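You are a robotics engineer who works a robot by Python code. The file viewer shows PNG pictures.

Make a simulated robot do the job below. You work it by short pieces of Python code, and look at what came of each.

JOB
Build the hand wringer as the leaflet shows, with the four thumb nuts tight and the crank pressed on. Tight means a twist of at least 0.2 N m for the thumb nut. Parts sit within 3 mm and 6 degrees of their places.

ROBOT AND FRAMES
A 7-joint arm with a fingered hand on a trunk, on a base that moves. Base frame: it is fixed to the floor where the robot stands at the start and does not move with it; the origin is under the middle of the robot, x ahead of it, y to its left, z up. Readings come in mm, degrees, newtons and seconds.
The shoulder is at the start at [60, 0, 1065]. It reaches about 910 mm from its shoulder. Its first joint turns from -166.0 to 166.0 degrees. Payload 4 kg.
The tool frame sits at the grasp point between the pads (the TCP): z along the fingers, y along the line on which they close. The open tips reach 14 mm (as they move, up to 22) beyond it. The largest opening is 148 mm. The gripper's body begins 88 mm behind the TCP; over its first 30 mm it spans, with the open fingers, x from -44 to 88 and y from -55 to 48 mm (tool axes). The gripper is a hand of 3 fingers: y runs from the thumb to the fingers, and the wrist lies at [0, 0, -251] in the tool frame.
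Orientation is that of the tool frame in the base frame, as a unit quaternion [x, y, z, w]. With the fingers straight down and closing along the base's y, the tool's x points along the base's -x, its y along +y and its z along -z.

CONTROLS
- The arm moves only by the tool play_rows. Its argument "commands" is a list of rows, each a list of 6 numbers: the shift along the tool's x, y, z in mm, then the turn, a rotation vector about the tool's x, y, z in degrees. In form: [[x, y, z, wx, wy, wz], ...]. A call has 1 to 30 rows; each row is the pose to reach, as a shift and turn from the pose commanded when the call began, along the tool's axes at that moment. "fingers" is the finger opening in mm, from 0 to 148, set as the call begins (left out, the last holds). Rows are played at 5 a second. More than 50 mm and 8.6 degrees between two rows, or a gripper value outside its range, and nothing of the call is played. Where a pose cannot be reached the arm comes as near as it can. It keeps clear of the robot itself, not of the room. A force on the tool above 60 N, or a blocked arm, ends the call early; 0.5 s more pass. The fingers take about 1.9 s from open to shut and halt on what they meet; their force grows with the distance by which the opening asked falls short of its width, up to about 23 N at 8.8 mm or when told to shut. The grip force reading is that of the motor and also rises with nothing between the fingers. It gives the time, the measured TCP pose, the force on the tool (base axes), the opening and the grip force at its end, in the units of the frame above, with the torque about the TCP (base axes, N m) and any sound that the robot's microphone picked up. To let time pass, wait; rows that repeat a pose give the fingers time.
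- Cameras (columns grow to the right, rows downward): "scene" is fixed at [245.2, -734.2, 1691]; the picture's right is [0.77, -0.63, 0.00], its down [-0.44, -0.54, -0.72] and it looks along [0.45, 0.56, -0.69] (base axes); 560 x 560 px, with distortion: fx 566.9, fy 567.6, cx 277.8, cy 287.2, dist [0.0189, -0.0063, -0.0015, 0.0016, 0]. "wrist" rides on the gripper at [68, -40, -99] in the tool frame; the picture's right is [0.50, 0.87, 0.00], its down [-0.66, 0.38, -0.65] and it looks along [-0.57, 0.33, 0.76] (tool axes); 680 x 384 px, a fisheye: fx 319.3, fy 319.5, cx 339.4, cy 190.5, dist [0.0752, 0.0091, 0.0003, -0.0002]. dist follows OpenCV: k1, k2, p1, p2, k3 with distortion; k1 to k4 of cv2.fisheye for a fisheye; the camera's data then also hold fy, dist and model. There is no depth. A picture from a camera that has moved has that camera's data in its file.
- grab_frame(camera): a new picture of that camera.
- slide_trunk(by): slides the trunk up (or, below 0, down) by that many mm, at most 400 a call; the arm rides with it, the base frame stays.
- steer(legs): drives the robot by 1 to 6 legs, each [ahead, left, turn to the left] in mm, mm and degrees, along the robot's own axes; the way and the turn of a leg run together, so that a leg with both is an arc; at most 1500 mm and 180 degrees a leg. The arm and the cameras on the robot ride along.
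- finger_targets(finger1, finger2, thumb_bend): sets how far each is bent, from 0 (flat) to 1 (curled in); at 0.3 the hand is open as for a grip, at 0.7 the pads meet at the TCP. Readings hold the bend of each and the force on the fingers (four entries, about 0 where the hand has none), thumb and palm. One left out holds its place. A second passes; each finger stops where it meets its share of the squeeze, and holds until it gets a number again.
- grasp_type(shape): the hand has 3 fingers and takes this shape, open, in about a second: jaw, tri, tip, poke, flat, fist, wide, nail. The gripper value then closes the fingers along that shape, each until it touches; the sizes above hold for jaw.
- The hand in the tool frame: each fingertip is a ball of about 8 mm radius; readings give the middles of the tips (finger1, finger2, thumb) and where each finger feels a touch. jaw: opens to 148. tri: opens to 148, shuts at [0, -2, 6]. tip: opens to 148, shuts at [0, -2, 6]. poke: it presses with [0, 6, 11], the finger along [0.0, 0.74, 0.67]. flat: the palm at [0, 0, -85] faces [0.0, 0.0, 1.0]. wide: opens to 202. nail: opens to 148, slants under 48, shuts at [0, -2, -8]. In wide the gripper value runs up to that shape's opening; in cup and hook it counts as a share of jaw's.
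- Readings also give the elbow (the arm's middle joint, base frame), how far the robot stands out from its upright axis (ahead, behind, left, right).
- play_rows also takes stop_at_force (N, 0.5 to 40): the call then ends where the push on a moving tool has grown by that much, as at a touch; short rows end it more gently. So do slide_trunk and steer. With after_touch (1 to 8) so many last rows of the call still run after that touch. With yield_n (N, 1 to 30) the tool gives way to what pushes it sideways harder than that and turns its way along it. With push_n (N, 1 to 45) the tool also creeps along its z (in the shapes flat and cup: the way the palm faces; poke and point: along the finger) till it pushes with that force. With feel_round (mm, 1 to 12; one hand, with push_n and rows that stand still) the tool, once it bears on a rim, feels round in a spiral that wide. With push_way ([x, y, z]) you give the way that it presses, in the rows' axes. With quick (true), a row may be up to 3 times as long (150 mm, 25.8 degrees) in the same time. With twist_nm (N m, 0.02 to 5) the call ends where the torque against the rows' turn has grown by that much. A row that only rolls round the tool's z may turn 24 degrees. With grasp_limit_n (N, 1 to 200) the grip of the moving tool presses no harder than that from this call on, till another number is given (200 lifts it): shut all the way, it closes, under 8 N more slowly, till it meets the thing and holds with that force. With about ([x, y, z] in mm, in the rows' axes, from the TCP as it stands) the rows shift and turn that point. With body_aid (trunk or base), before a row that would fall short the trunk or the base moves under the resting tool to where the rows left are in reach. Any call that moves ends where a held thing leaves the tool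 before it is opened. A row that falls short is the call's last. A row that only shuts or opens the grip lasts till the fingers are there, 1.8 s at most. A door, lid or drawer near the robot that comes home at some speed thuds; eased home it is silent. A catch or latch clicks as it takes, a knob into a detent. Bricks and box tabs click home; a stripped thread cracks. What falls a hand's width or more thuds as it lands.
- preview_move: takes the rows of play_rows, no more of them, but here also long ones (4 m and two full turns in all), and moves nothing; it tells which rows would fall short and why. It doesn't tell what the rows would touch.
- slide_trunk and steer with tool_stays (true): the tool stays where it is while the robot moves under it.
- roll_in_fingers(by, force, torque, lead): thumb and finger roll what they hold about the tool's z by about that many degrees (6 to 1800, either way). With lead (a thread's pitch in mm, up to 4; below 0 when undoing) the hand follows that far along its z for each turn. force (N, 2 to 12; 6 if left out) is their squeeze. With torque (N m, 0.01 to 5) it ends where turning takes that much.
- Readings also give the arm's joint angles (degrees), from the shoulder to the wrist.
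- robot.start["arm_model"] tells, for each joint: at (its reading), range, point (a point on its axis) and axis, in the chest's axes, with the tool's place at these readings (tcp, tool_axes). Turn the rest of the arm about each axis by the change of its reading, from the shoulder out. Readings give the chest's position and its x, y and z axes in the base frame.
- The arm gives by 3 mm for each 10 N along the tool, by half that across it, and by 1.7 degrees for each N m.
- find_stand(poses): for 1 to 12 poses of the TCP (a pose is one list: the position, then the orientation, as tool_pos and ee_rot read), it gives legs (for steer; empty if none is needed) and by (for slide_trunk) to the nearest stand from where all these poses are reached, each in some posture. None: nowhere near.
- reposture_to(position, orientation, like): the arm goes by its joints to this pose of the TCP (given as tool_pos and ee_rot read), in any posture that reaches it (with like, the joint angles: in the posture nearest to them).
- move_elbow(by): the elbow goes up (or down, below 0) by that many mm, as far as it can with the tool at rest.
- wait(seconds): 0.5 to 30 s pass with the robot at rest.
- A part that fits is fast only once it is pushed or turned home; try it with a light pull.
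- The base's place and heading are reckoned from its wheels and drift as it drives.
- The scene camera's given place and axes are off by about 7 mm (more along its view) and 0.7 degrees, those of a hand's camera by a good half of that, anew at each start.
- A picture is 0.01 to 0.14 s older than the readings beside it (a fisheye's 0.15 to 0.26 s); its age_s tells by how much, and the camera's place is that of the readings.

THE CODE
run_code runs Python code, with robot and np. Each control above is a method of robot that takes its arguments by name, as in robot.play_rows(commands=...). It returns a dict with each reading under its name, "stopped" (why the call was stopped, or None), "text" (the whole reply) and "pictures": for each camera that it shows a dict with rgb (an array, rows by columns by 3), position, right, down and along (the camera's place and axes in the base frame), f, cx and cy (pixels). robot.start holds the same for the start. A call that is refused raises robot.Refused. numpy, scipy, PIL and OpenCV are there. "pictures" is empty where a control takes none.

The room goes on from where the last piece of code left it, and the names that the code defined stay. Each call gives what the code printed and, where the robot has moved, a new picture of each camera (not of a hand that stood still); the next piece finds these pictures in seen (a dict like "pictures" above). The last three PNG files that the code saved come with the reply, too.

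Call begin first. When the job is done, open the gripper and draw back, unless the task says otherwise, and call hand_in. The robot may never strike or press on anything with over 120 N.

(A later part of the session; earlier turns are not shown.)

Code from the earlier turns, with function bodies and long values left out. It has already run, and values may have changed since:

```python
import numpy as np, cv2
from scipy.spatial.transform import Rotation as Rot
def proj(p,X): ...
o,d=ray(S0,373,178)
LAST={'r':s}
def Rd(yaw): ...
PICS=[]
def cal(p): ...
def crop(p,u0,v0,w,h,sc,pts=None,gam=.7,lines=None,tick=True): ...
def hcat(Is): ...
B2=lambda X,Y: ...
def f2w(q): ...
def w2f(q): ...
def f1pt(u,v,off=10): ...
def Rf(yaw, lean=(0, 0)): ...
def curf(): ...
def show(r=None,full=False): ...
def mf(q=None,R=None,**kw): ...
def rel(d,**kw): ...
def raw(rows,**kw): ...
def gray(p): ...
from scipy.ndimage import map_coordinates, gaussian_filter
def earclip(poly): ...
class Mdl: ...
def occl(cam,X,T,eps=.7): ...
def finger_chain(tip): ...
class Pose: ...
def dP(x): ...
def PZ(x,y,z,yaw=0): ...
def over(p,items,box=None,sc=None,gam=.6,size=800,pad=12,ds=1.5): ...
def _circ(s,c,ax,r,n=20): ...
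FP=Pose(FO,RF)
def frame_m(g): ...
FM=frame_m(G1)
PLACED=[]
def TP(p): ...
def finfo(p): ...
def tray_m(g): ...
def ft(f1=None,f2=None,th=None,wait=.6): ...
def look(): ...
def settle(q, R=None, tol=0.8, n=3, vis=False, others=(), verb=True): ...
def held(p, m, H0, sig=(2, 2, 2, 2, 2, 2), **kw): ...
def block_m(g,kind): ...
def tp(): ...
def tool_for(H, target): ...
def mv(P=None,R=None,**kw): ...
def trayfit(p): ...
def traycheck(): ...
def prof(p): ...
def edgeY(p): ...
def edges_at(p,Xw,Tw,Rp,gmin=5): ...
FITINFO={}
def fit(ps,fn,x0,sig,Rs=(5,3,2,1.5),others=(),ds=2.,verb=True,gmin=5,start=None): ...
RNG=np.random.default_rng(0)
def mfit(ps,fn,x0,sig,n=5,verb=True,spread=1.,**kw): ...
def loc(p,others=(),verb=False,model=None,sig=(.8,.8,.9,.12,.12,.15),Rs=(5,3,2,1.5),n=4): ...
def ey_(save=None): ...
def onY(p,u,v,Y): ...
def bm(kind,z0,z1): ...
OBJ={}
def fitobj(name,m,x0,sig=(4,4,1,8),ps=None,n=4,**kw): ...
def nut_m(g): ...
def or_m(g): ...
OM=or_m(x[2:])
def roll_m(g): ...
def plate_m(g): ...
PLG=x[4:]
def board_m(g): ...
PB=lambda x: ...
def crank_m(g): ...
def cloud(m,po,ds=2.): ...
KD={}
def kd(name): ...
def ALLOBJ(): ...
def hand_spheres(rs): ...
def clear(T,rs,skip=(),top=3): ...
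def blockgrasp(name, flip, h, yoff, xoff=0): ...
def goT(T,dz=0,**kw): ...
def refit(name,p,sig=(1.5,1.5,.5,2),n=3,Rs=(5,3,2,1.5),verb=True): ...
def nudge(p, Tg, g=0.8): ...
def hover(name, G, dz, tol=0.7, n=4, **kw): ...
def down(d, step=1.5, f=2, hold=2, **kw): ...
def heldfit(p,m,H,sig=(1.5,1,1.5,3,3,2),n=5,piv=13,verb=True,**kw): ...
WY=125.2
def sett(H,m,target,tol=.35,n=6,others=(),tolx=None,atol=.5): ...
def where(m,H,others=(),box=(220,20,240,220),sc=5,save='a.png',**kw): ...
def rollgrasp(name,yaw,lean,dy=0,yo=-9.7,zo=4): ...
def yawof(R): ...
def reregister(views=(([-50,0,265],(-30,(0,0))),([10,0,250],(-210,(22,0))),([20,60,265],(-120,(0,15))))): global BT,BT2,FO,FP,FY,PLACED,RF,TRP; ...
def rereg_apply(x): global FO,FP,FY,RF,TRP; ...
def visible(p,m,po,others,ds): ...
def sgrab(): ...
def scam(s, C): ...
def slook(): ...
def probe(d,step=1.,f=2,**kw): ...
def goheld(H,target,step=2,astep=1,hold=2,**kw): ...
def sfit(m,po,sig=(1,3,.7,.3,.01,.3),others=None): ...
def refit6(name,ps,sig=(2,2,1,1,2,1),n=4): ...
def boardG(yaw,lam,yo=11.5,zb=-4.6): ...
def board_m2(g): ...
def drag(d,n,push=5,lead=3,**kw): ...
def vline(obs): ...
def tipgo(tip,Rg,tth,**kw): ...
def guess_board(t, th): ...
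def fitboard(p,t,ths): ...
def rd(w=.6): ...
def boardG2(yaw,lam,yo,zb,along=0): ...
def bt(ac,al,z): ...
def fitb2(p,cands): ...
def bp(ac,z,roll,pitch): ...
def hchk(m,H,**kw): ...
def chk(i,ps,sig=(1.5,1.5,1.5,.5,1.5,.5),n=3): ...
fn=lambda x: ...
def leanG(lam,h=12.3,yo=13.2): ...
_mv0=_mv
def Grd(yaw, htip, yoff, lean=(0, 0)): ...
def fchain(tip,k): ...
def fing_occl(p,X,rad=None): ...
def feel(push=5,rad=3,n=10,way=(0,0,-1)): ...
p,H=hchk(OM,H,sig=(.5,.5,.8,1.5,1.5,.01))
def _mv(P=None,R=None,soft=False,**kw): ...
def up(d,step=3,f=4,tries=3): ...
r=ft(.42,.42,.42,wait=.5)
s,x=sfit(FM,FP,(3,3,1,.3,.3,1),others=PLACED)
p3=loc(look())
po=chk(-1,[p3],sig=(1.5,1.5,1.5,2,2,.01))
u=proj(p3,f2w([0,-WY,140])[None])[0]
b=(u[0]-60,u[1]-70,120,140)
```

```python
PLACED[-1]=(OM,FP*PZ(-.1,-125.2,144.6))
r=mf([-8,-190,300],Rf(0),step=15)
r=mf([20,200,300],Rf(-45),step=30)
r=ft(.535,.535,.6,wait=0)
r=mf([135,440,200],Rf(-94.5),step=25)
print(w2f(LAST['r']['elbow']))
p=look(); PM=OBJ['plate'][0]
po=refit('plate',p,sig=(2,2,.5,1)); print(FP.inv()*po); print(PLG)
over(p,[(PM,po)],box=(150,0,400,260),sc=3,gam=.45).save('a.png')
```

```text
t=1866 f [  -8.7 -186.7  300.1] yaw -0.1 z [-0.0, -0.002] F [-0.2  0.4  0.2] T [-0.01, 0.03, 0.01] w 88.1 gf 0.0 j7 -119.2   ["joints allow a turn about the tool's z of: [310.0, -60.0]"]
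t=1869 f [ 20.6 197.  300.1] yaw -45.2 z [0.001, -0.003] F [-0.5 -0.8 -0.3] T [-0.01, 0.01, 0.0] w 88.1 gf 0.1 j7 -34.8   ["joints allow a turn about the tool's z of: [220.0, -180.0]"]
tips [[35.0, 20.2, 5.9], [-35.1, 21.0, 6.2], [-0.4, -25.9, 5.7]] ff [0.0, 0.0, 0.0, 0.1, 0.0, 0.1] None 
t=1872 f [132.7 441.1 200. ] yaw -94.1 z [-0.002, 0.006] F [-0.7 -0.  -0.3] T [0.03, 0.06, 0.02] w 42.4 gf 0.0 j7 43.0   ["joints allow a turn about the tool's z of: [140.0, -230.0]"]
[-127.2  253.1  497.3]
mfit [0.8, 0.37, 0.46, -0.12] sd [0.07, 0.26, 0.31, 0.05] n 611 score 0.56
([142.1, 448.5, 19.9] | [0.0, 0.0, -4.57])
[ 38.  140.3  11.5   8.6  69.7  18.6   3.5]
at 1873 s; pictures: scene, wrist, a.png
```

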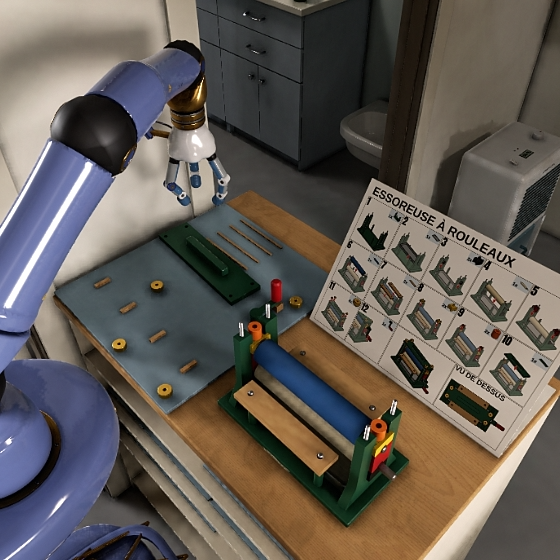

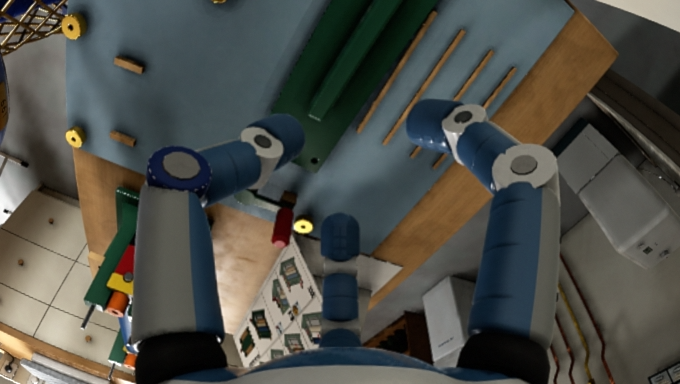

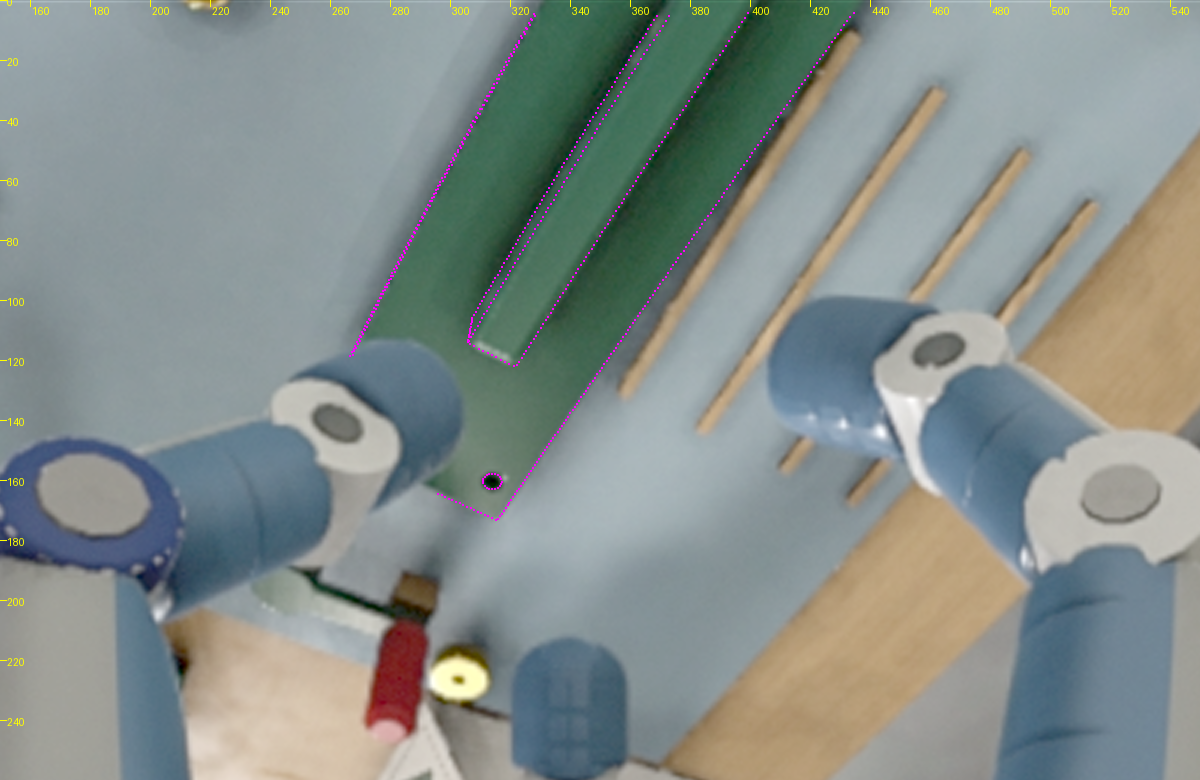

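```python
OBJ['plate']=(PM,po)
Rg=Rd(-90)
G=Pose(np.array([0,0,10.5])-Rg.apply([0,-2,6]),Rg)
T=po*G; print(FP.inv()*T)
r=mv(T.P+[0,0,40],T.R,step=10)
p,po,e=hover('plate',G,25,sig=(2,2,.5,.7)); OBJ['plate']=(PM,po)
r=down(25,step=1.5,f=2)
p=look(); po=refit('plate',p,sig=(1.5,1.5,1,.5)); Hh=TP(p).inv()*po; print('in tool',Hh)
over(p,[(PM,po)],box=(150,0,400,340),sc=3,gam=.45).save('a.png')
```

```text
([144.1, 448.4, 36.4] | [180.0, 0.0, 85.43])
t=1876 f [144.7 448.9  77. ] yaw -94.6 z [0.001, -0.002] F [-0.5  0.5 -0.2] T [0.04, -0.05, 0.0] w 42.4 gf 0.1 j7 46.6   ["joints allow a turn about the tool's z of: [170.0, -230.0]"]
hover 1 err [-0.5 -0.3 -2.1] [ 0.1  0.1 -0.2] thing ([140.9, 448.8, 19.7] | [0.0, 0.0, -4.37]) score 0.41
t=1883 f [141.7 447.2  38.5] yaw -94.6 z [0.001, -0.002] F [-0.  -0.1 -0.2] T [0.02, 0.01, -0.02] w 42.4 gf 0.2 j7 47.4   ['mean force: [-0.09, -0.1, -0.12]', "joints allow a turn about the tool's z of: [170.0, -230.0]"]
mfit [-0.38, -1.23, 0.26, 0.45] sd [0.05, 0.06, 0.09, 0.03] n 574 score 0.40
in tool ([-0.4, -2.4, 18.8] | [-179.93, -0.16, 89.34])
at 1883 s; pictures: scene, wrist, a.png
```

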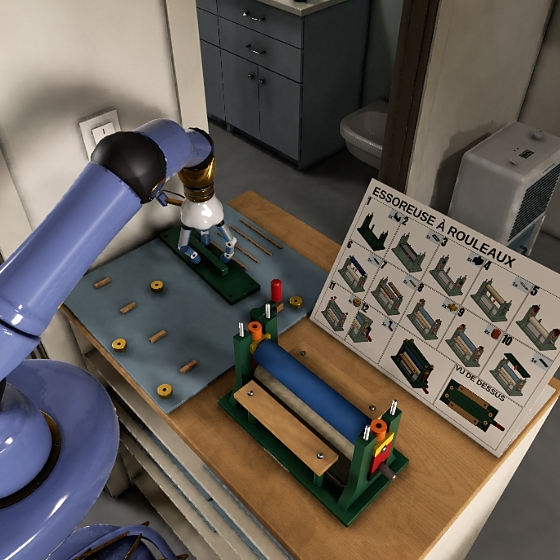

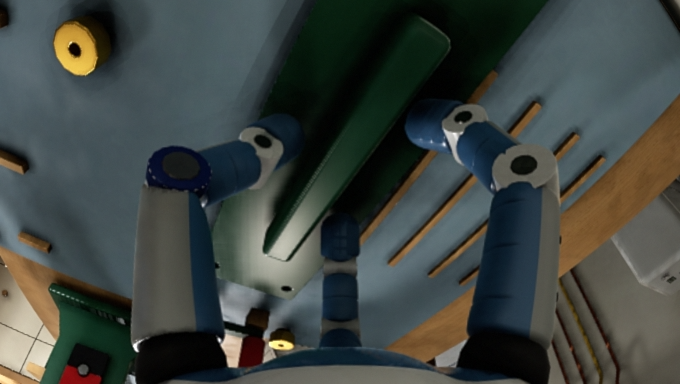

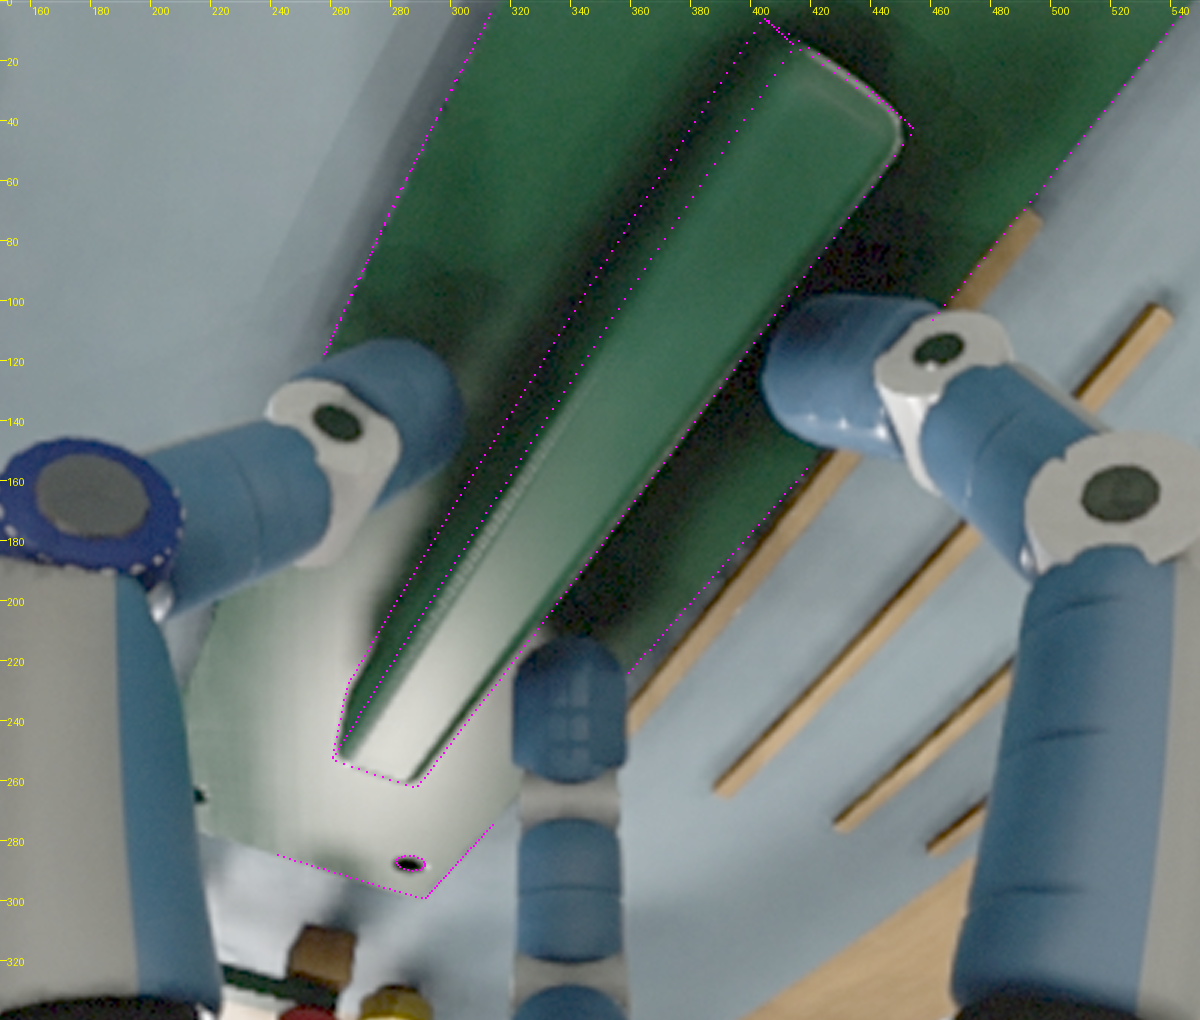

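```python
r=down(3,step=.7,f=2)
r=ft(.585,.585,.645,wait=.6)
r=ft(.64,.64,.71,wait=1.2)
r=rd(.6)
p=look(); H=heldfit(p,PM,TP(p).inv()*po,sig=(1,2,1,1,.7,1),piv=10); print(H,np.round(H.inv()(np.array(LAST['r']['fingertips'])),1))
r=down(-8,step=1,f=None)
r=rd(.6)
p,H=hchk(PM,H,sig=(1,1,1,1.5,1.5,1)); print(FP.inv()*TP(p)*H)
over(p,[(PM,TP(p)*H)],box=(150,0,400,340),sc=3,gam=.45).save('a.png')
```

```text
t=1885 f [141.4 445.9  35.7] yaw -94.6 z [0.001, -0.002] F [ 0.7  0.  -0.4] T [0.02, 0.0, 0.02] w 42.4 gf 0.0 j7 47.5   ['mean force: [0.17, 0.19, 0.32]', "joints allow a turn about the tool's z of: [170.0, -230.0]"]
tips [[26.1, 14.6, 5.7], [-26.6, 15.6, 6.3], [-0.2, -19.0, 6.2]] ff [0.0, 0.0, 0.0, 0.0, 0.1, 0.1] None 
tips [[17.4, 13.5, 7.6], [-19.7, 15.3, 7.7], [0.1, -13.1, 8.6]] ff [12.1, 10.3, 0.0, 0.0, 23.9, 0.0] [[18.0, 8.6, 7.4], [-20.2, 10.5, 10.8], [0.4, -9.3, 8.3]] 
tip [127.6 449.4  29.4] [0.1, -13.1, 8.6] ['mean force: [-4.16, 0.06, 4.15]'] [12.3, 10.5, 0.1, 0.0, 23.8, 0.0] [[17.6, 8.5, 7.8], [-19.9, 9.6, 11.9], [0.1, -8.5, 7.8]]
mfit [1.62, 0.86, 0.96, -0.13, 1.53, -0.04] sd [0.05, 0.06, 0.11, 0.06, 0.09, 0.05] n 658 score 0.43
([-0.3, 0.6, 16.7] | [-179.93, -1.65, 89.3]) [[ 12.9  17.5   9.5]
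 [ 14.2 -19.6   9.5]
 [-13.9   0.5   7.7]]
t=1892 f [142.8 448.1  39.7] yaw -94.6 z [0.001, -0.002] F [-0.4  0.  -7.4] T [0.03, 0.02, -0.03] w 17.9 gf 20.0 j7 47.4   ['mean force: [-0.08, -0.36, -7.59]', 'touch: [[17.3, 8.5, 7.7], [-19.0, 10.3, 8.3], [0.0, -7.7, 7.4]]', "joints allow a turn about the tool's z of: [170.0, -230.0]"]
tip [130.8 449.   31.3] [-0.1, -12.0, 8.3] ['mean force: [-0.58, 0.39, -7.75]'] [12.1, 8.1, 0.1, 0.1, 20.1, 0.1] [[18.1, 9.1, 8.3], [-19.2, 11.1, 8.5], [0.2, -7.7, 8.0]]
held ([0.0, 0.3, 16.8] | [-178.89, -1.18, 88.84]) score 0.28 [[13.6, 19.3, 8.5], [16.2, -19.2, 8.7], [-12.5, 0.3, 8.3]] [12.1, 8.1, 0.1, 0.1, 20.1, 0.1]
([143.5, 448.4, 23.3] | [1.0, 1.11, -3.38])
at 1892 s; pictures: scene, wrist, a.png
```

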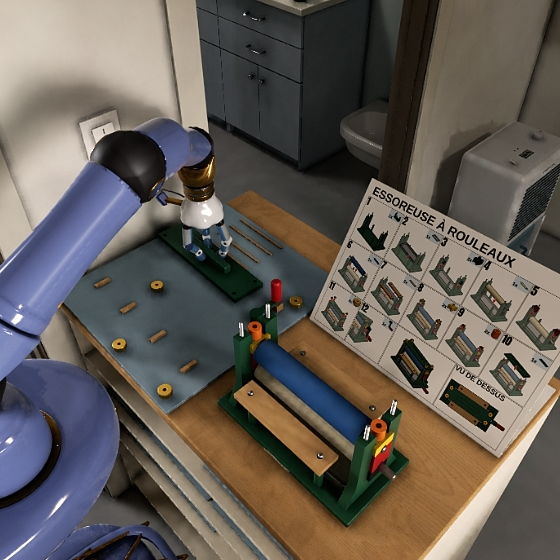

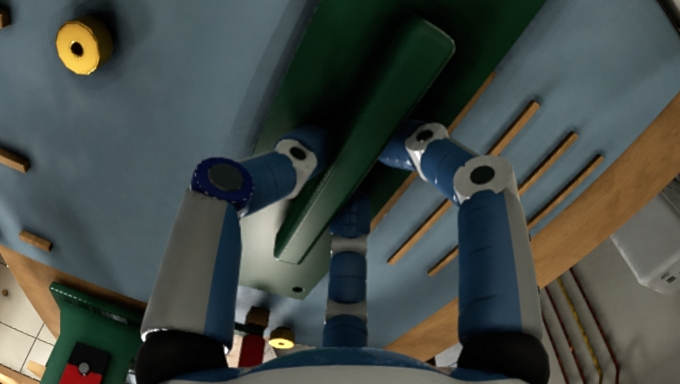

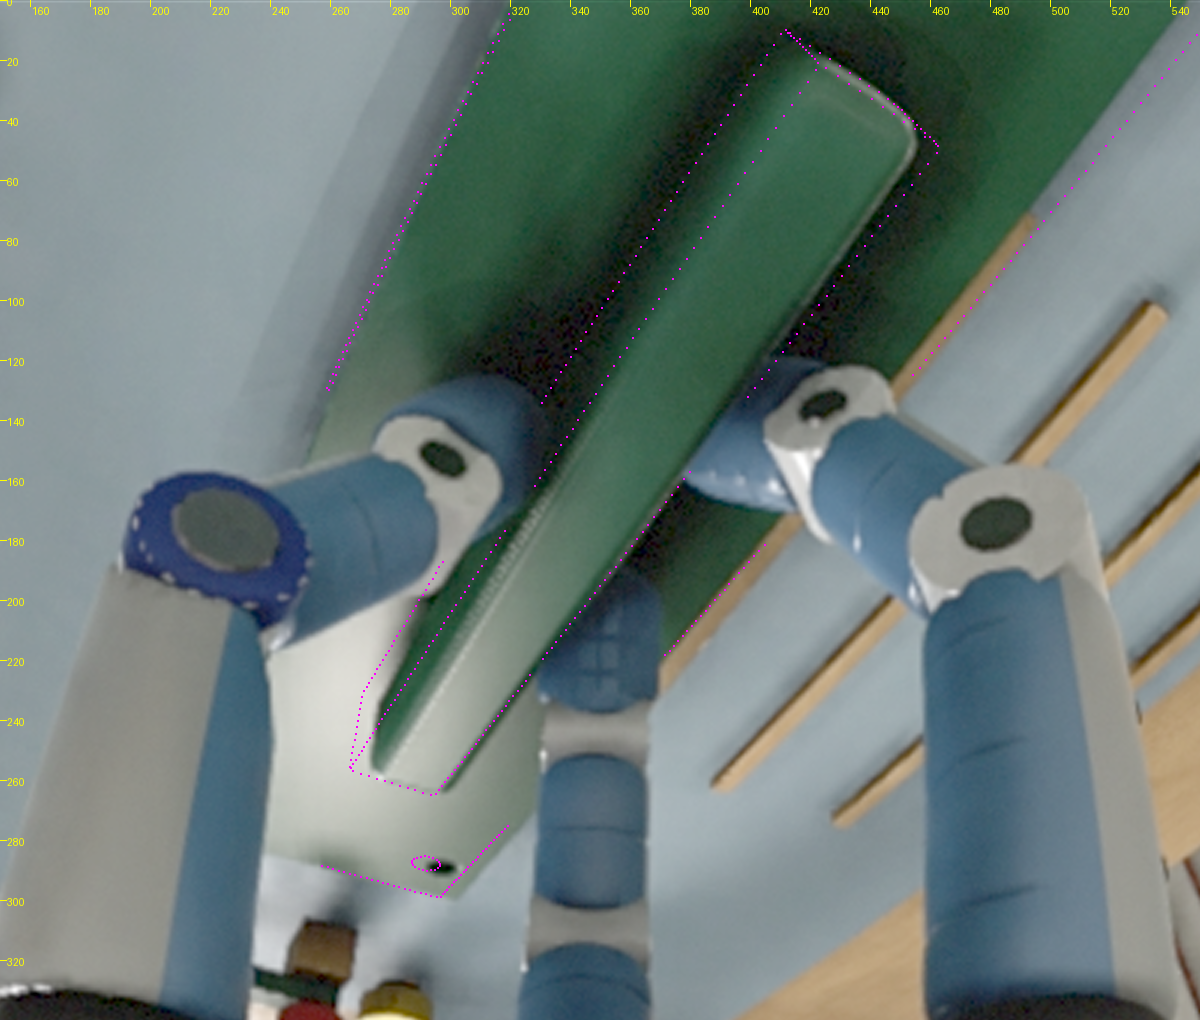

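```python
r=down(-15,step=1.5,f=None)
r=rd(1); pA=look()
r=rd(4); pB=look()
d=np.abs(pA['rgb'].astype(float)-pB['rgb']).mean(2); print(d.mean())
H=heldfit(pB,PM,Pose([0,.8,16.8],Rot.from_euler('xyz',[180,0,90],degrees=True)),sig=(1.5,1.5,1.5,1.5,2,1.5),piv=10,n=14); print(H,np.round(H.inv()(np.array(LAST['r']['fingertips'])),1))
over(pB,[(PM,TP(pB)*H)],box=(200,0,350,320),sc=3,gam=.45).save('a.png')
hcat([crop(q_,240,220,100,100,6,gam=.6) for q_ in (pA,pB)]).save('b.png')
```

```text
t=1896 f [143.8 447.6  59.2] yaw -94.6 z [0.001, -0.002] F [-0.2  0.4 -8. ] T [-0.01, 0.0, 0.04] w 17.9 gf 20.0 j7 46.7   ['mean force: [0.03, -0.01, -8.15]', 'touch: [[17.9, 9.2, 7.8], [-19.1, 12.2, 8.7], [-0.2, -8.2, 8.5]]', "joints allow a turn about the tool's z of: [170.0, -230.0]"]
tip [130.8 448.6  51.2] [-0.1, -12.0, 8.3] ['mean force: [-0.03, -0.03, -8.23]'] [12.2, 8.2, 0.1, 0.1, 19.9, 0.0] [[17.6, 8.9, 7.5], [-18.3, 11.7, 9.2], [0.8, -8.3, 8.4]]
tip [130.7 448.6  51.2] [-0.1, -12.0, 8.3] ['mean force: [0.09, -0.02, -8.18]'] [12.1, 8.2, 0.0, 0.0, 20.1, 0.0] [[17.9, 8.8, 7.7], [-19.4, 12.3, 9.0], [-1.0, -7.6, 8.1]]
11.582806117238563
mfit [-0.15, -0.34, -3.97, 0.18, -1.16, 2.49] sd [0.04, 0.06, 0.09, 0.06, 0.11, 0.04] n 645 score 0.47
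([-0.3, 0.9, 20.8] | [-179.85, 1.16, 87.51]) [[ 14.6  18.5  12.2]
 [ 15.7 -19.4  11.7]
 [-12.6   0.8  12.7]]
at 1901 s; pictures: scene, wrist, a.png, b.png
```

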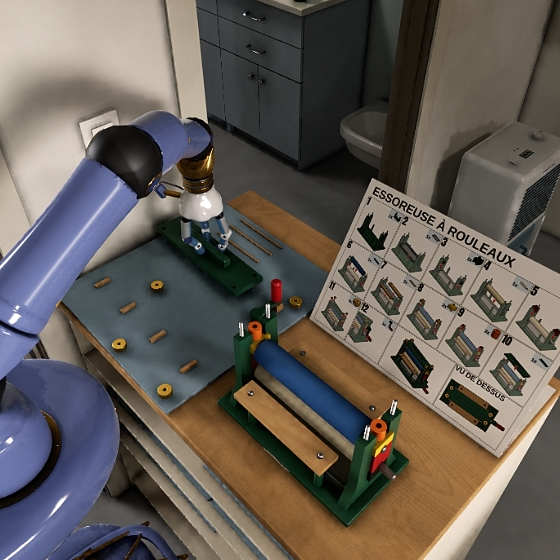

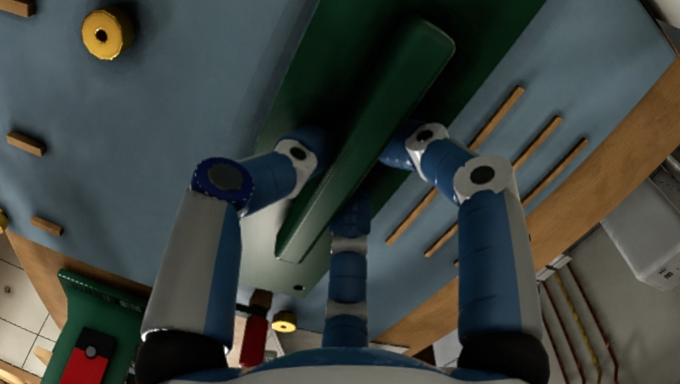

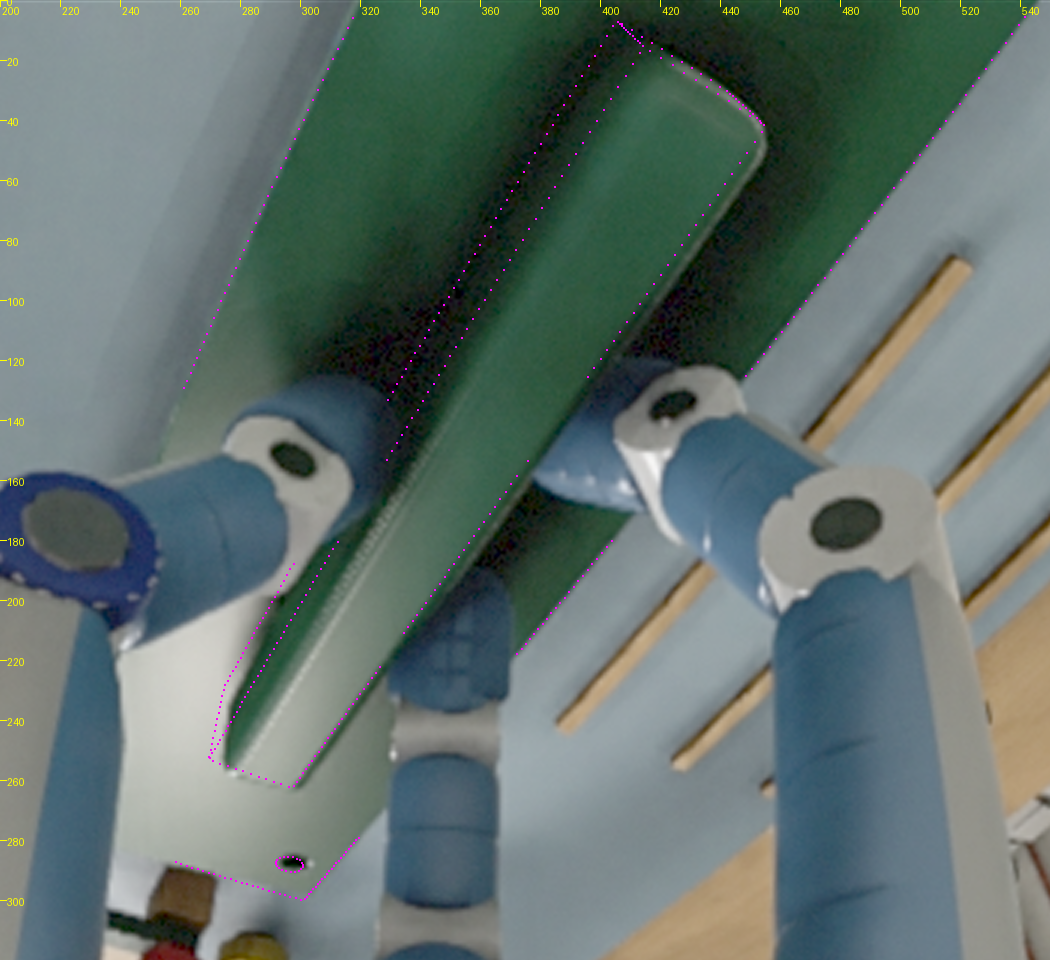

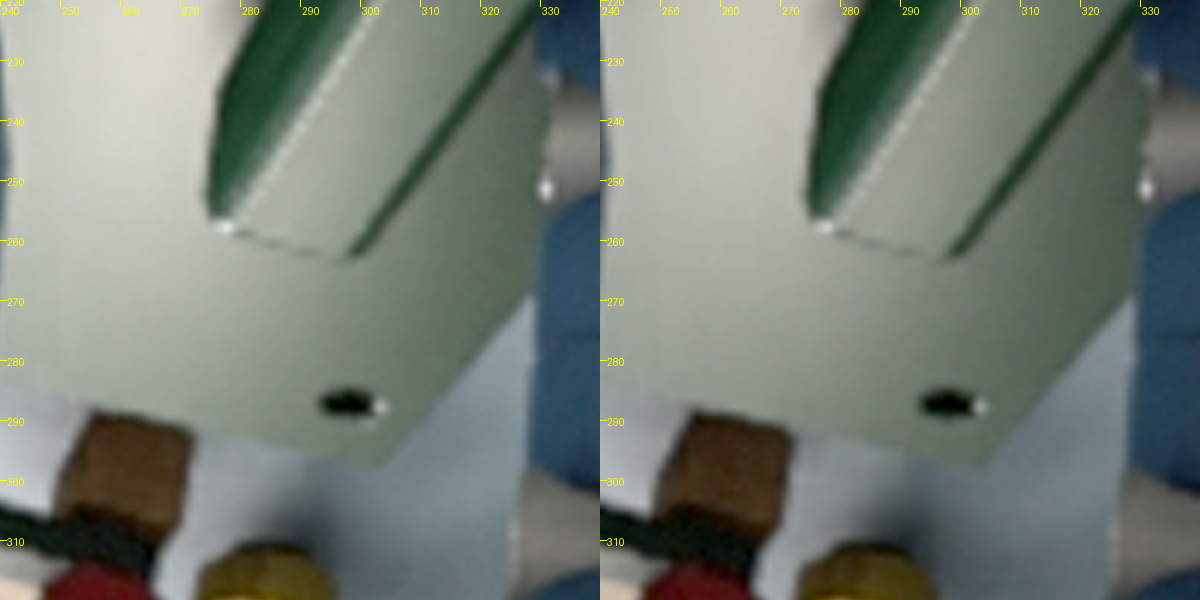

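```python
s=slook()
res=[]
for roll in (-6,-4,-2,0,2,4):
  for z0 in (17,19):
    H0=Pose([0,1.,z0],Rot.from_euler('xyz',[180,0,88],degrees=True))*PZ(0,0,10)*dP([0,0,0,0,roll,0])*PZ(0,0,-10)
    Hk=heldfit(pB,PM,H0,sig=(1.2,1.2,1.2,1.2,1.2,1),piv=10,n=3,verb=False); res.append((FITINFO['score'],Hk)); print(roll,z0,Hk,'%.2f'%FITINFO['score'])
H=max(res,key=lambda a:a[0])[1]
print(np.round(H.inv()(np.array(LAST['r']['fingertips'])),1))
over(pB,[(PM,TP(pB)*H)],box=(200,0,350,320),sc=3,gam=.45).save('a.png')
over(s,[(PM,TP(pB)*H)],box=(145,200,130,110),sc=7,gam=.45).save('b.png')
```

```text
-6 17 ([-0.3, 0.5, 20.0] | [179.05, 1.16, 88.08]) 0.43
-6 19 ([0.0, 0.6, 17.1] | [-178.36, 3.32, 87.97]) 0.29
-4 17 ([-0.2, 1.4, 19.5] | [-179.49, -1.99, 87.24]) 0.45
-4 19 ([-0.3, 0.9, 20.8] | [-179.85, 1.31, 87.49]) 0.47
-2 17 ([-0.2, 1.6, 19.5] | [-179.47, -2.25, 87.17]) 0.45
-2 19 ([-0.3, 0.9, 20.8] | [-179.85, 1.3, 87.49]) 0.47
0 17 ([-0.2, 1.6, 19.4] | [-179.46, -2.27, 87.17]) 0.45
0 19 ([-0.3, 0.9, 20.9] | [-179.75, 1.27, 87.45]) 0.47
2 17 ([-0.2, 1.6, 19.4] | [-179.47, -2.27, 87.17]) 0.45
2 19 ([-0.2, 1.6, 19.5] | [-179.47, -2.28, 87.17]) 0.45
4 17 ([-0.2, 1.6, 19.4] | [-179.46, -2.33, 87.16]) 0.45
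4 19 ([-0.2, 1.6, 19.5] | [-179.47, -2.31, 87.17]) 0.45
[[ 14.6  18.5  12.3]
 [ 15.7 -19.4  11.7]
 [-12.6   0.8  12.8]]
at 1901 s; pictures: a.png, b.png
```

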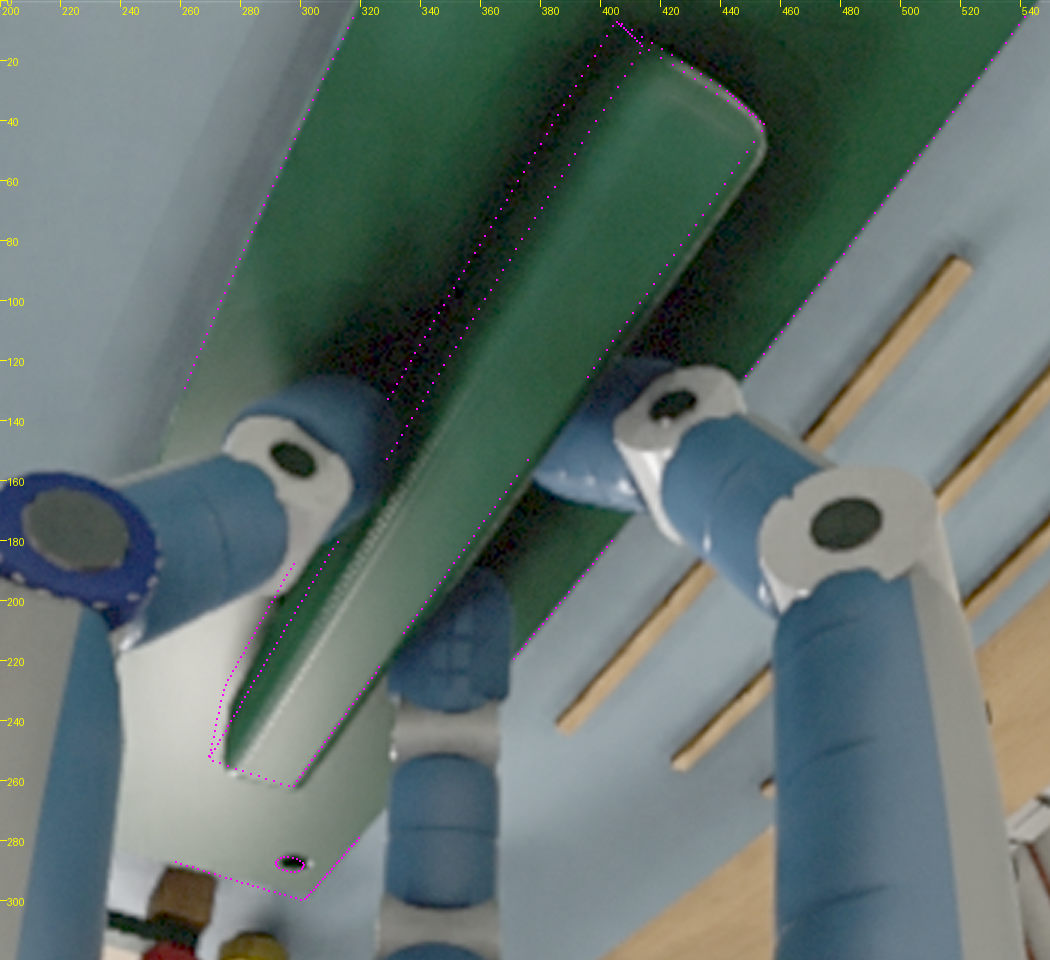

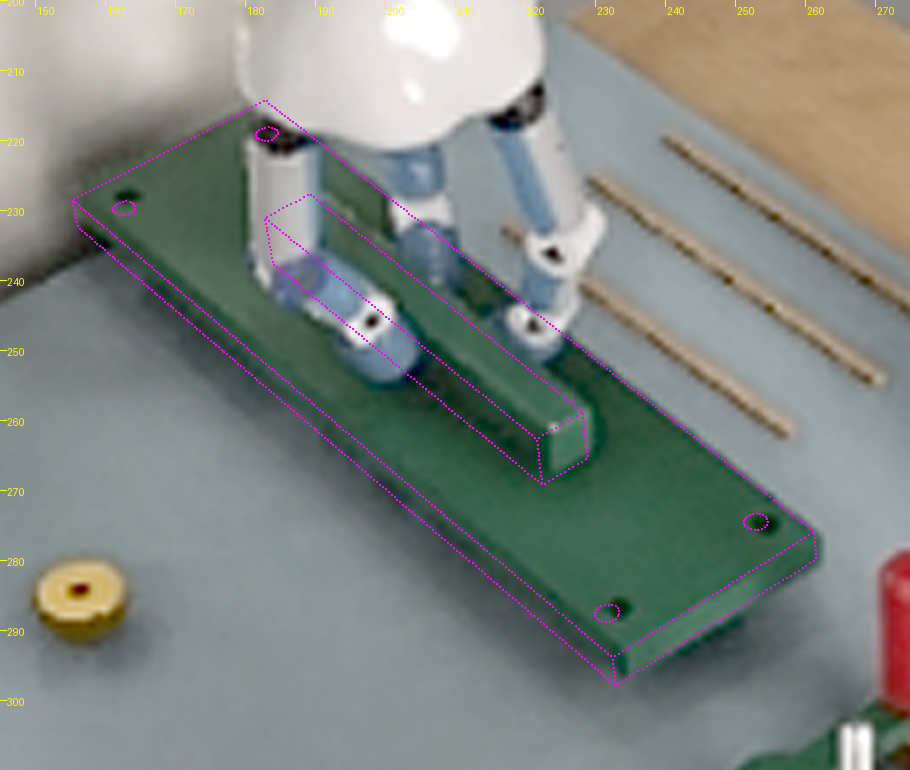

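```python
Hb=res[4][1]
pref=[q_ for q_ in PICS if q_.get('cam')=='wrist' and abs(w2f(q_['tool_pos'])[2]-38.5)<.6 and abs(w2f(q_['tool_pos'])[1]-447.2)<1][-1]
Href=TP(pref).inv()*po
from scipy.ndimage import map_coordinates, gaussian_filter
from scipy.optimize import least_squares, minimize
def gimg(p,s=.7): return gaussian_filter(np.sqrt(p['rgb'].astype(float)+4),(s,s,0))
def profs(p,I,X,Tn,pose,off):
    u=proj(p,pose(X)); t=proj(p,pose(X+Tn*.3))-u; t/=np.linalg.norm(t,axis=1)[:,None]+1e-9; n=np.c_[-t[:,1],t[:,0]]
    S=u[:,None]+off[None,:,None]*n[:,None]
    V=np.stack([map_coordinates(I[...,c],[S[...,1],S[...,0]],order=1,mode='nearest') for c in range(3)],-1)
    return np.diff(V,axis=1).reshape(len(X),-1)
def tmatch(pr,poser,pn,pose0,m,sig,starts=12,W=5):
    X,Tn,ok,ns=visible(pr,m,poser,[],1.5); ok=ok&~fing_occl(pn,pose0(X),15.5)
    u=proj(pn,pose0(X)); ok&=(u[:,1]>8)&(u[:,1]<335)
    X,Tn=X[ok],Tn[ok]; off=np.arange(-W,W+.1,.5)
    out=[]
    Is={s:(gimg(pr,s),gimg(pn,s)) for s in (2.,.7)}; As={}
    for s in Is:
        A=profs(pr,Is[s][0],X,Tn,poser,off); w=np.linalg.norm(A,axis=1); As[s]=(A/(w[:,None]+1e-6),np.minimum(w/np.median(w),1.3))
    def cost(x,s):
        B=profs(pn,Is[s][1],X,Tn,pose0*dP(x*sig),off); B/=np.linalg.norm(B,axis=1)[:,None]+1e-6
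        A,w=As[s]; return -np.sum(w*np.abs((A*B).sum(1)).clip(0,1)**2)/w.sum()+.001*(x**2).sum()
    for k in range(starts):
        x=RNG.normal(size=6)*(k>0)*.7
        for s in (2.,.7): x=minimize(cost,x,args=(s,),method='BFGS',options=dict(eps=.03,maxiter=30,gtol=1e-3)).x
        out.append((cost(x,.7),pose0*dP(x*sig)))
    return sorted(out,key=lambda a:a[0])
o=tmatch(pref,po,pB,TP(pB)*Hb,PM,np.array([1,1,1.5,1,2,.7]),starts=8)
for c,q_ in o: print('%.3f'%c,TP(pB).inv()*q_)
Hc=TP(pB).inv()*o[0][1]
hcat([over(pB,[(PM,TP(pB)*Hc)],box=(240,0,310,310),sc=2.8,gam=.45),over(pref,[(PM,po)],box=(240,0,310,310),sc=2.8,gam=.45)]).save('a.png')
```

```text
Traceback (most recent call last):
  File "code233", line 3, in <module>
    Href=TP(pref).inv()*po
         ~~^^^^^^
  File "code31", line 12, in TP
    def TP(p): return Pose(p['P'],p['Rt'])
                           ~^^^^^
KeyError: 'P'
at 1901 s; pictures: none, as the robot has not moved
```

```python
pref=cal(pref)
Href=TP(pref).inv()*po; print(Href)
from scipy.ndimage import map_coordinates, gaussian_filter
from scipy.optimize import least_squares, minimize
def gimg(p,s=.7): return gaussian_filter(np.sqrt(p['rgb'].astype(float)+4),(s,s,0))
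def profs(p,I,X,Tn,pose,off):
    u=proj(p,pose(X)); t=proj(p,pose(X+Tn*.3))-u; t/=np.linalg.norm(t,axis=1)[:,None]+1e-9; n=np.c_[-t[:,1],t[:,0]]
    S=u[:,None]+off[None,:,None]*n[:,None]
    V=np.stack([map_coordinates(I[...,c],[S[...,1],S[...,0]],order=1,mode='nearest') for c in range(3)],-1)
    return np.diff(V,axis=1).reshape(len(X),-1)
def tmatch(pr,poser,pn,pose0,m,sig,starts=12,W=5):
    X,Tn,ok,ns=visible(pr,m,poser,[],1.5); ok=ok&~fing_occl(pn,pose0(X),15.5)
    u=proj(pn,pose0(X)); ok&=(u[:,1]>8)&(u[:,1]<335)
    X,Tn=X[ok],Tn[ok]; off=np.arange(-W,W+.1,.5)
    out=[]
    Is={s:(gimg(pr,s),gimg(pn,s)) for s in (2.,.7)}; As={}
    for s in Is:
        A=profs(pr,Is[s][0],X,Tn,poser,off); w=np.linalg.norm(A,axis=1); As[s]=(A/(w[:,None]+1e-6),np.minimum(w/np.median(w),1.3))
    def cost(x,s):
        B=profs(pn,Is[s][1],X,Tn,pose0*dP(x*sig),off); B/=np.linalg.norm(B,axis=1)[:,None]+1e-6
        A,w=As[s]; return -np.sum(w*np.abs((A*B).sum(1)).clip(0,1)**2)/w.sum()+.001*(x**2).sum()
    for k in range(starts):
        x=RNG.normal(size=6)*(k>0)*.7
        for s in (2.,.7): x=minimize(cost,x,args=(s,),method='BFGS',options=dict(eps=.01,maxiter=30,gtol=1e-3)).x
        out.append((cost(x,.7),pose0*dP(x*sig)))
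    return sorted(out,key=lambda a:a[0])
o=tmatch(pref,po,pB,TP(pB)*Hb,PM,np.array([1,1,1.5,1,2,.7]),starts=8)
for c,q_ in o: print('%.3f'%c,TP(pB).inv()*q_)
Hc=TP(pB).inv()*o[0][1]
hcat([over(pB,[(PM,TP(pB)*Hc)],box=(240,0,310,310),sc=2.8,gam=.45),over(pref,[(PM,po)],box=(240,0,310,310),sc=2.8,gam=.45)]).save('a.png')
```

```text
([-0.4, -2.4, 18.8] | [-179.93, -0.16, 89.34])
-0.727 ([-0.2, 1.3, 18.7] | [-179.22, -2.55, 86.97])
-0.727 ([-0.2, 1.3, 18.7] | [-179.23, -2.55, 86.97])
-0.727 ([-0.2, 1.3, 18.7] | [-179.23, -2.53, 86.97])
-0.727 ([-0.2, 1.3, 18.7] | [-179.23, -2.54, 86.98])
-0.727 ([-0.2, 1.3, 18.7] | [-179.23, -2.54, 86.97])
-0.727 ([-0.2, 1.3, 18.7] | [-179.23, -2.54, 86.98])
-0.727 ([-0.2, 1.3, 18.7] | [-179.23, -2.53, 86.97])
-0.727 ([-0.2, 1.3, 18.8] | [-179.23, -2.53, 86.98])
at 1901 s; pictures: a.png
```

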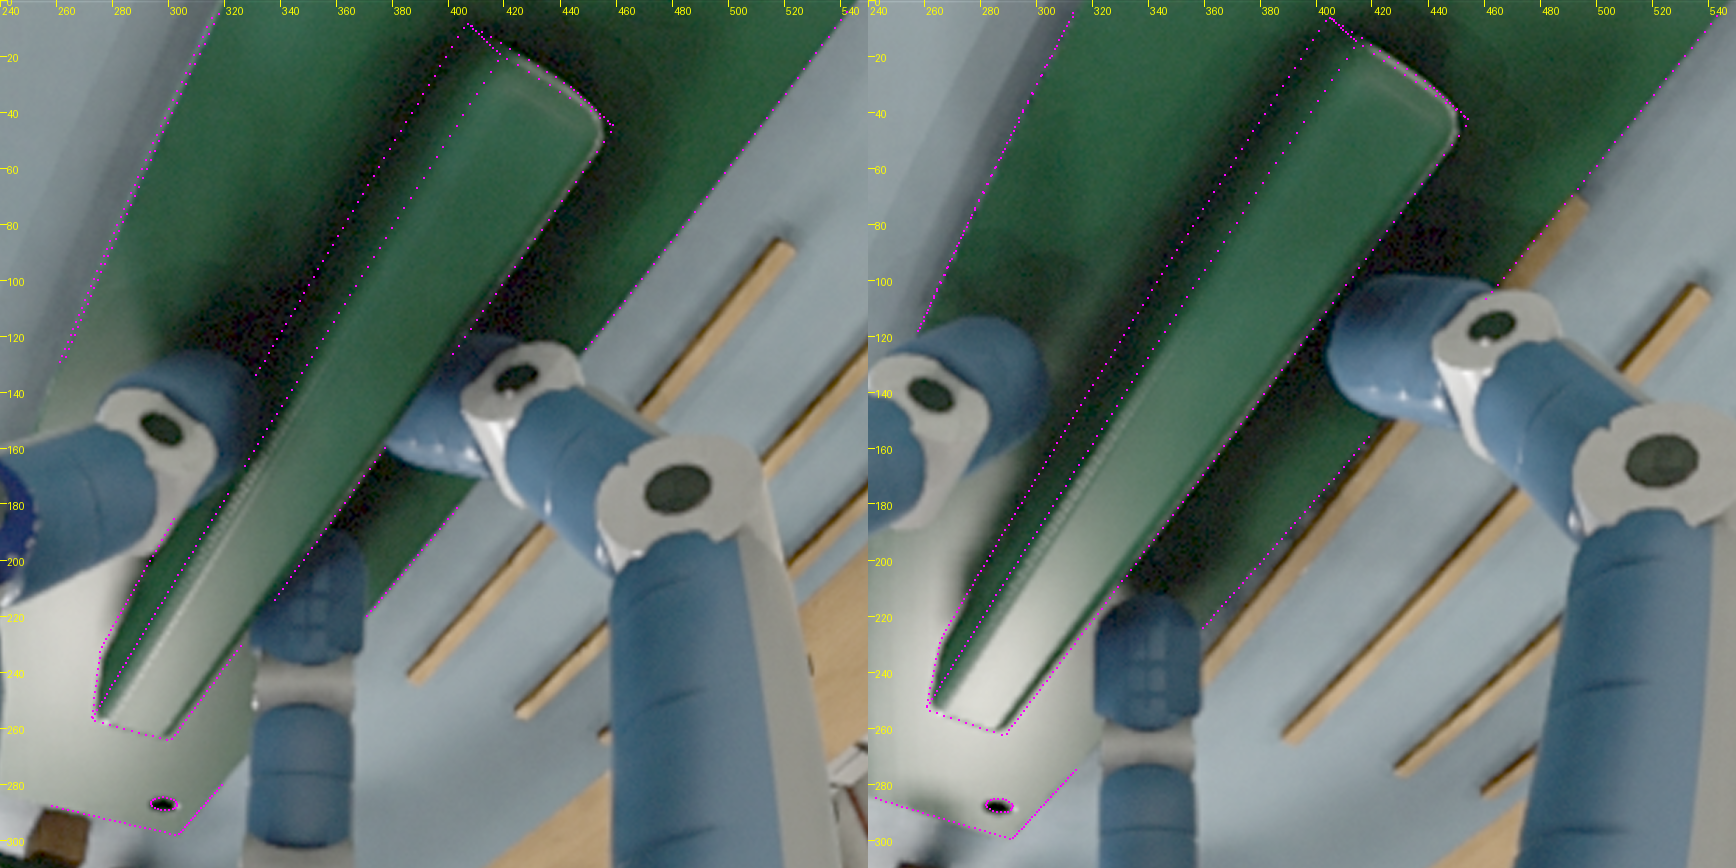

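```python
H=Hc; PREF=(pref,po); del OBJ['plate']; KD.clear()
r=goheld(H,PZ(130,440,90,-2),step=5); show()
r=goheld(H,PZ(50,420,240,0),step=10); show()
r=goheld(H,PZ(0,0,240,0),step=15); show()
def pchk(H,starts=2):
    p=look(); o=tmatch(PREF[0],PREF[1],p,TP(p)*H,PM,np.array([.5,.5,.7,.5,1,.4]),starts=starts); H=TP(p).inv()*o[0][1]; print('held',H,'%.3f'%o[0][0],LAST['r']['finger forces']); return p,H
p,H2=pchk(H)
p=loc(p,[(PM,TP(p)*H)]); print(FP.inv()*TP(p)*H,np.round(p['corr'],1),np.round(p['sd'],2),FITINFO['n'],FITINFO['score'])
over(p,[(FM,FP),(PM,TP(p)*H)]+PLACED,box=(0,0,680,384),sc=2,gam=.5).save('a.png')
```

```text
t=1904 f [126.2 440.9 107.5] yaw -94.9 z [0.036, -0.011] F [ 0.1  0.7 -7.1] T [0.04, 0.02, -0.01] w 17.7 gf 20.3 j7 49.1   ['mean force: [0.04, -0.21, -7.74]', 'touch: [[18.9, 9.0, 7.8], [-19.1, 12.0, 8.7], [-0.3, -8.3, 7.1]]', "joints allow a turn about the tool's z of: [170.0, -240.0]"]
t=1908 f [ 49.6 419.7 257.7] yaw -93.0 z [0.05, -0.02] F [ 0.5  0.4 -7.6] T [-0.03, 0.04, -0.01] w 17.4 gf 20.2 j7 44.5   ['mean force: [-0.32, 0.1, -7.42]', 'touch: [[18.4, 9.1, 8.2], [-19.0, 12.4, 9.1], [-0.5, -7.4, 8.8]]', "joints allow a turn about the tool's z of: [140.0, -250.0]"]
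t=1915 f [ -2.5   0.1 259.9] yaw -93.2 z [0.042, -0.014] F [-0.6  0.7 -7.7] T [0.0, 0.02, 0.02] w 17.3 gf 20.3 j7 -17.9   ['mean force: [-0.04, 0.27, -8.19]', 'touch: [[17.7, 8.7, 8.0], [-19.8, 12.2, 9.4], [0.5, -6.4, 7.2]]', "joints allow a turn about the tool's z of: [200.0, -190.0]"]
held ([0.0, 1.1, 18.5] | [-178.18, -2.98, 85.28]) -0.639 [11.4, 8.8, 0.0, 0.1, 20.2, 0.0]
([0.6, -0.4, 240.5] | [-0.03, 0.03, -0.09]) [ 0.7 -0.1 -0.6 -0.  -0.   0. ] [0.5 0.6 0.8 0.1 0.1 0.1] 38 0.9058273455171024
at 1915 s; pictures: scene, wrist, a.png
```

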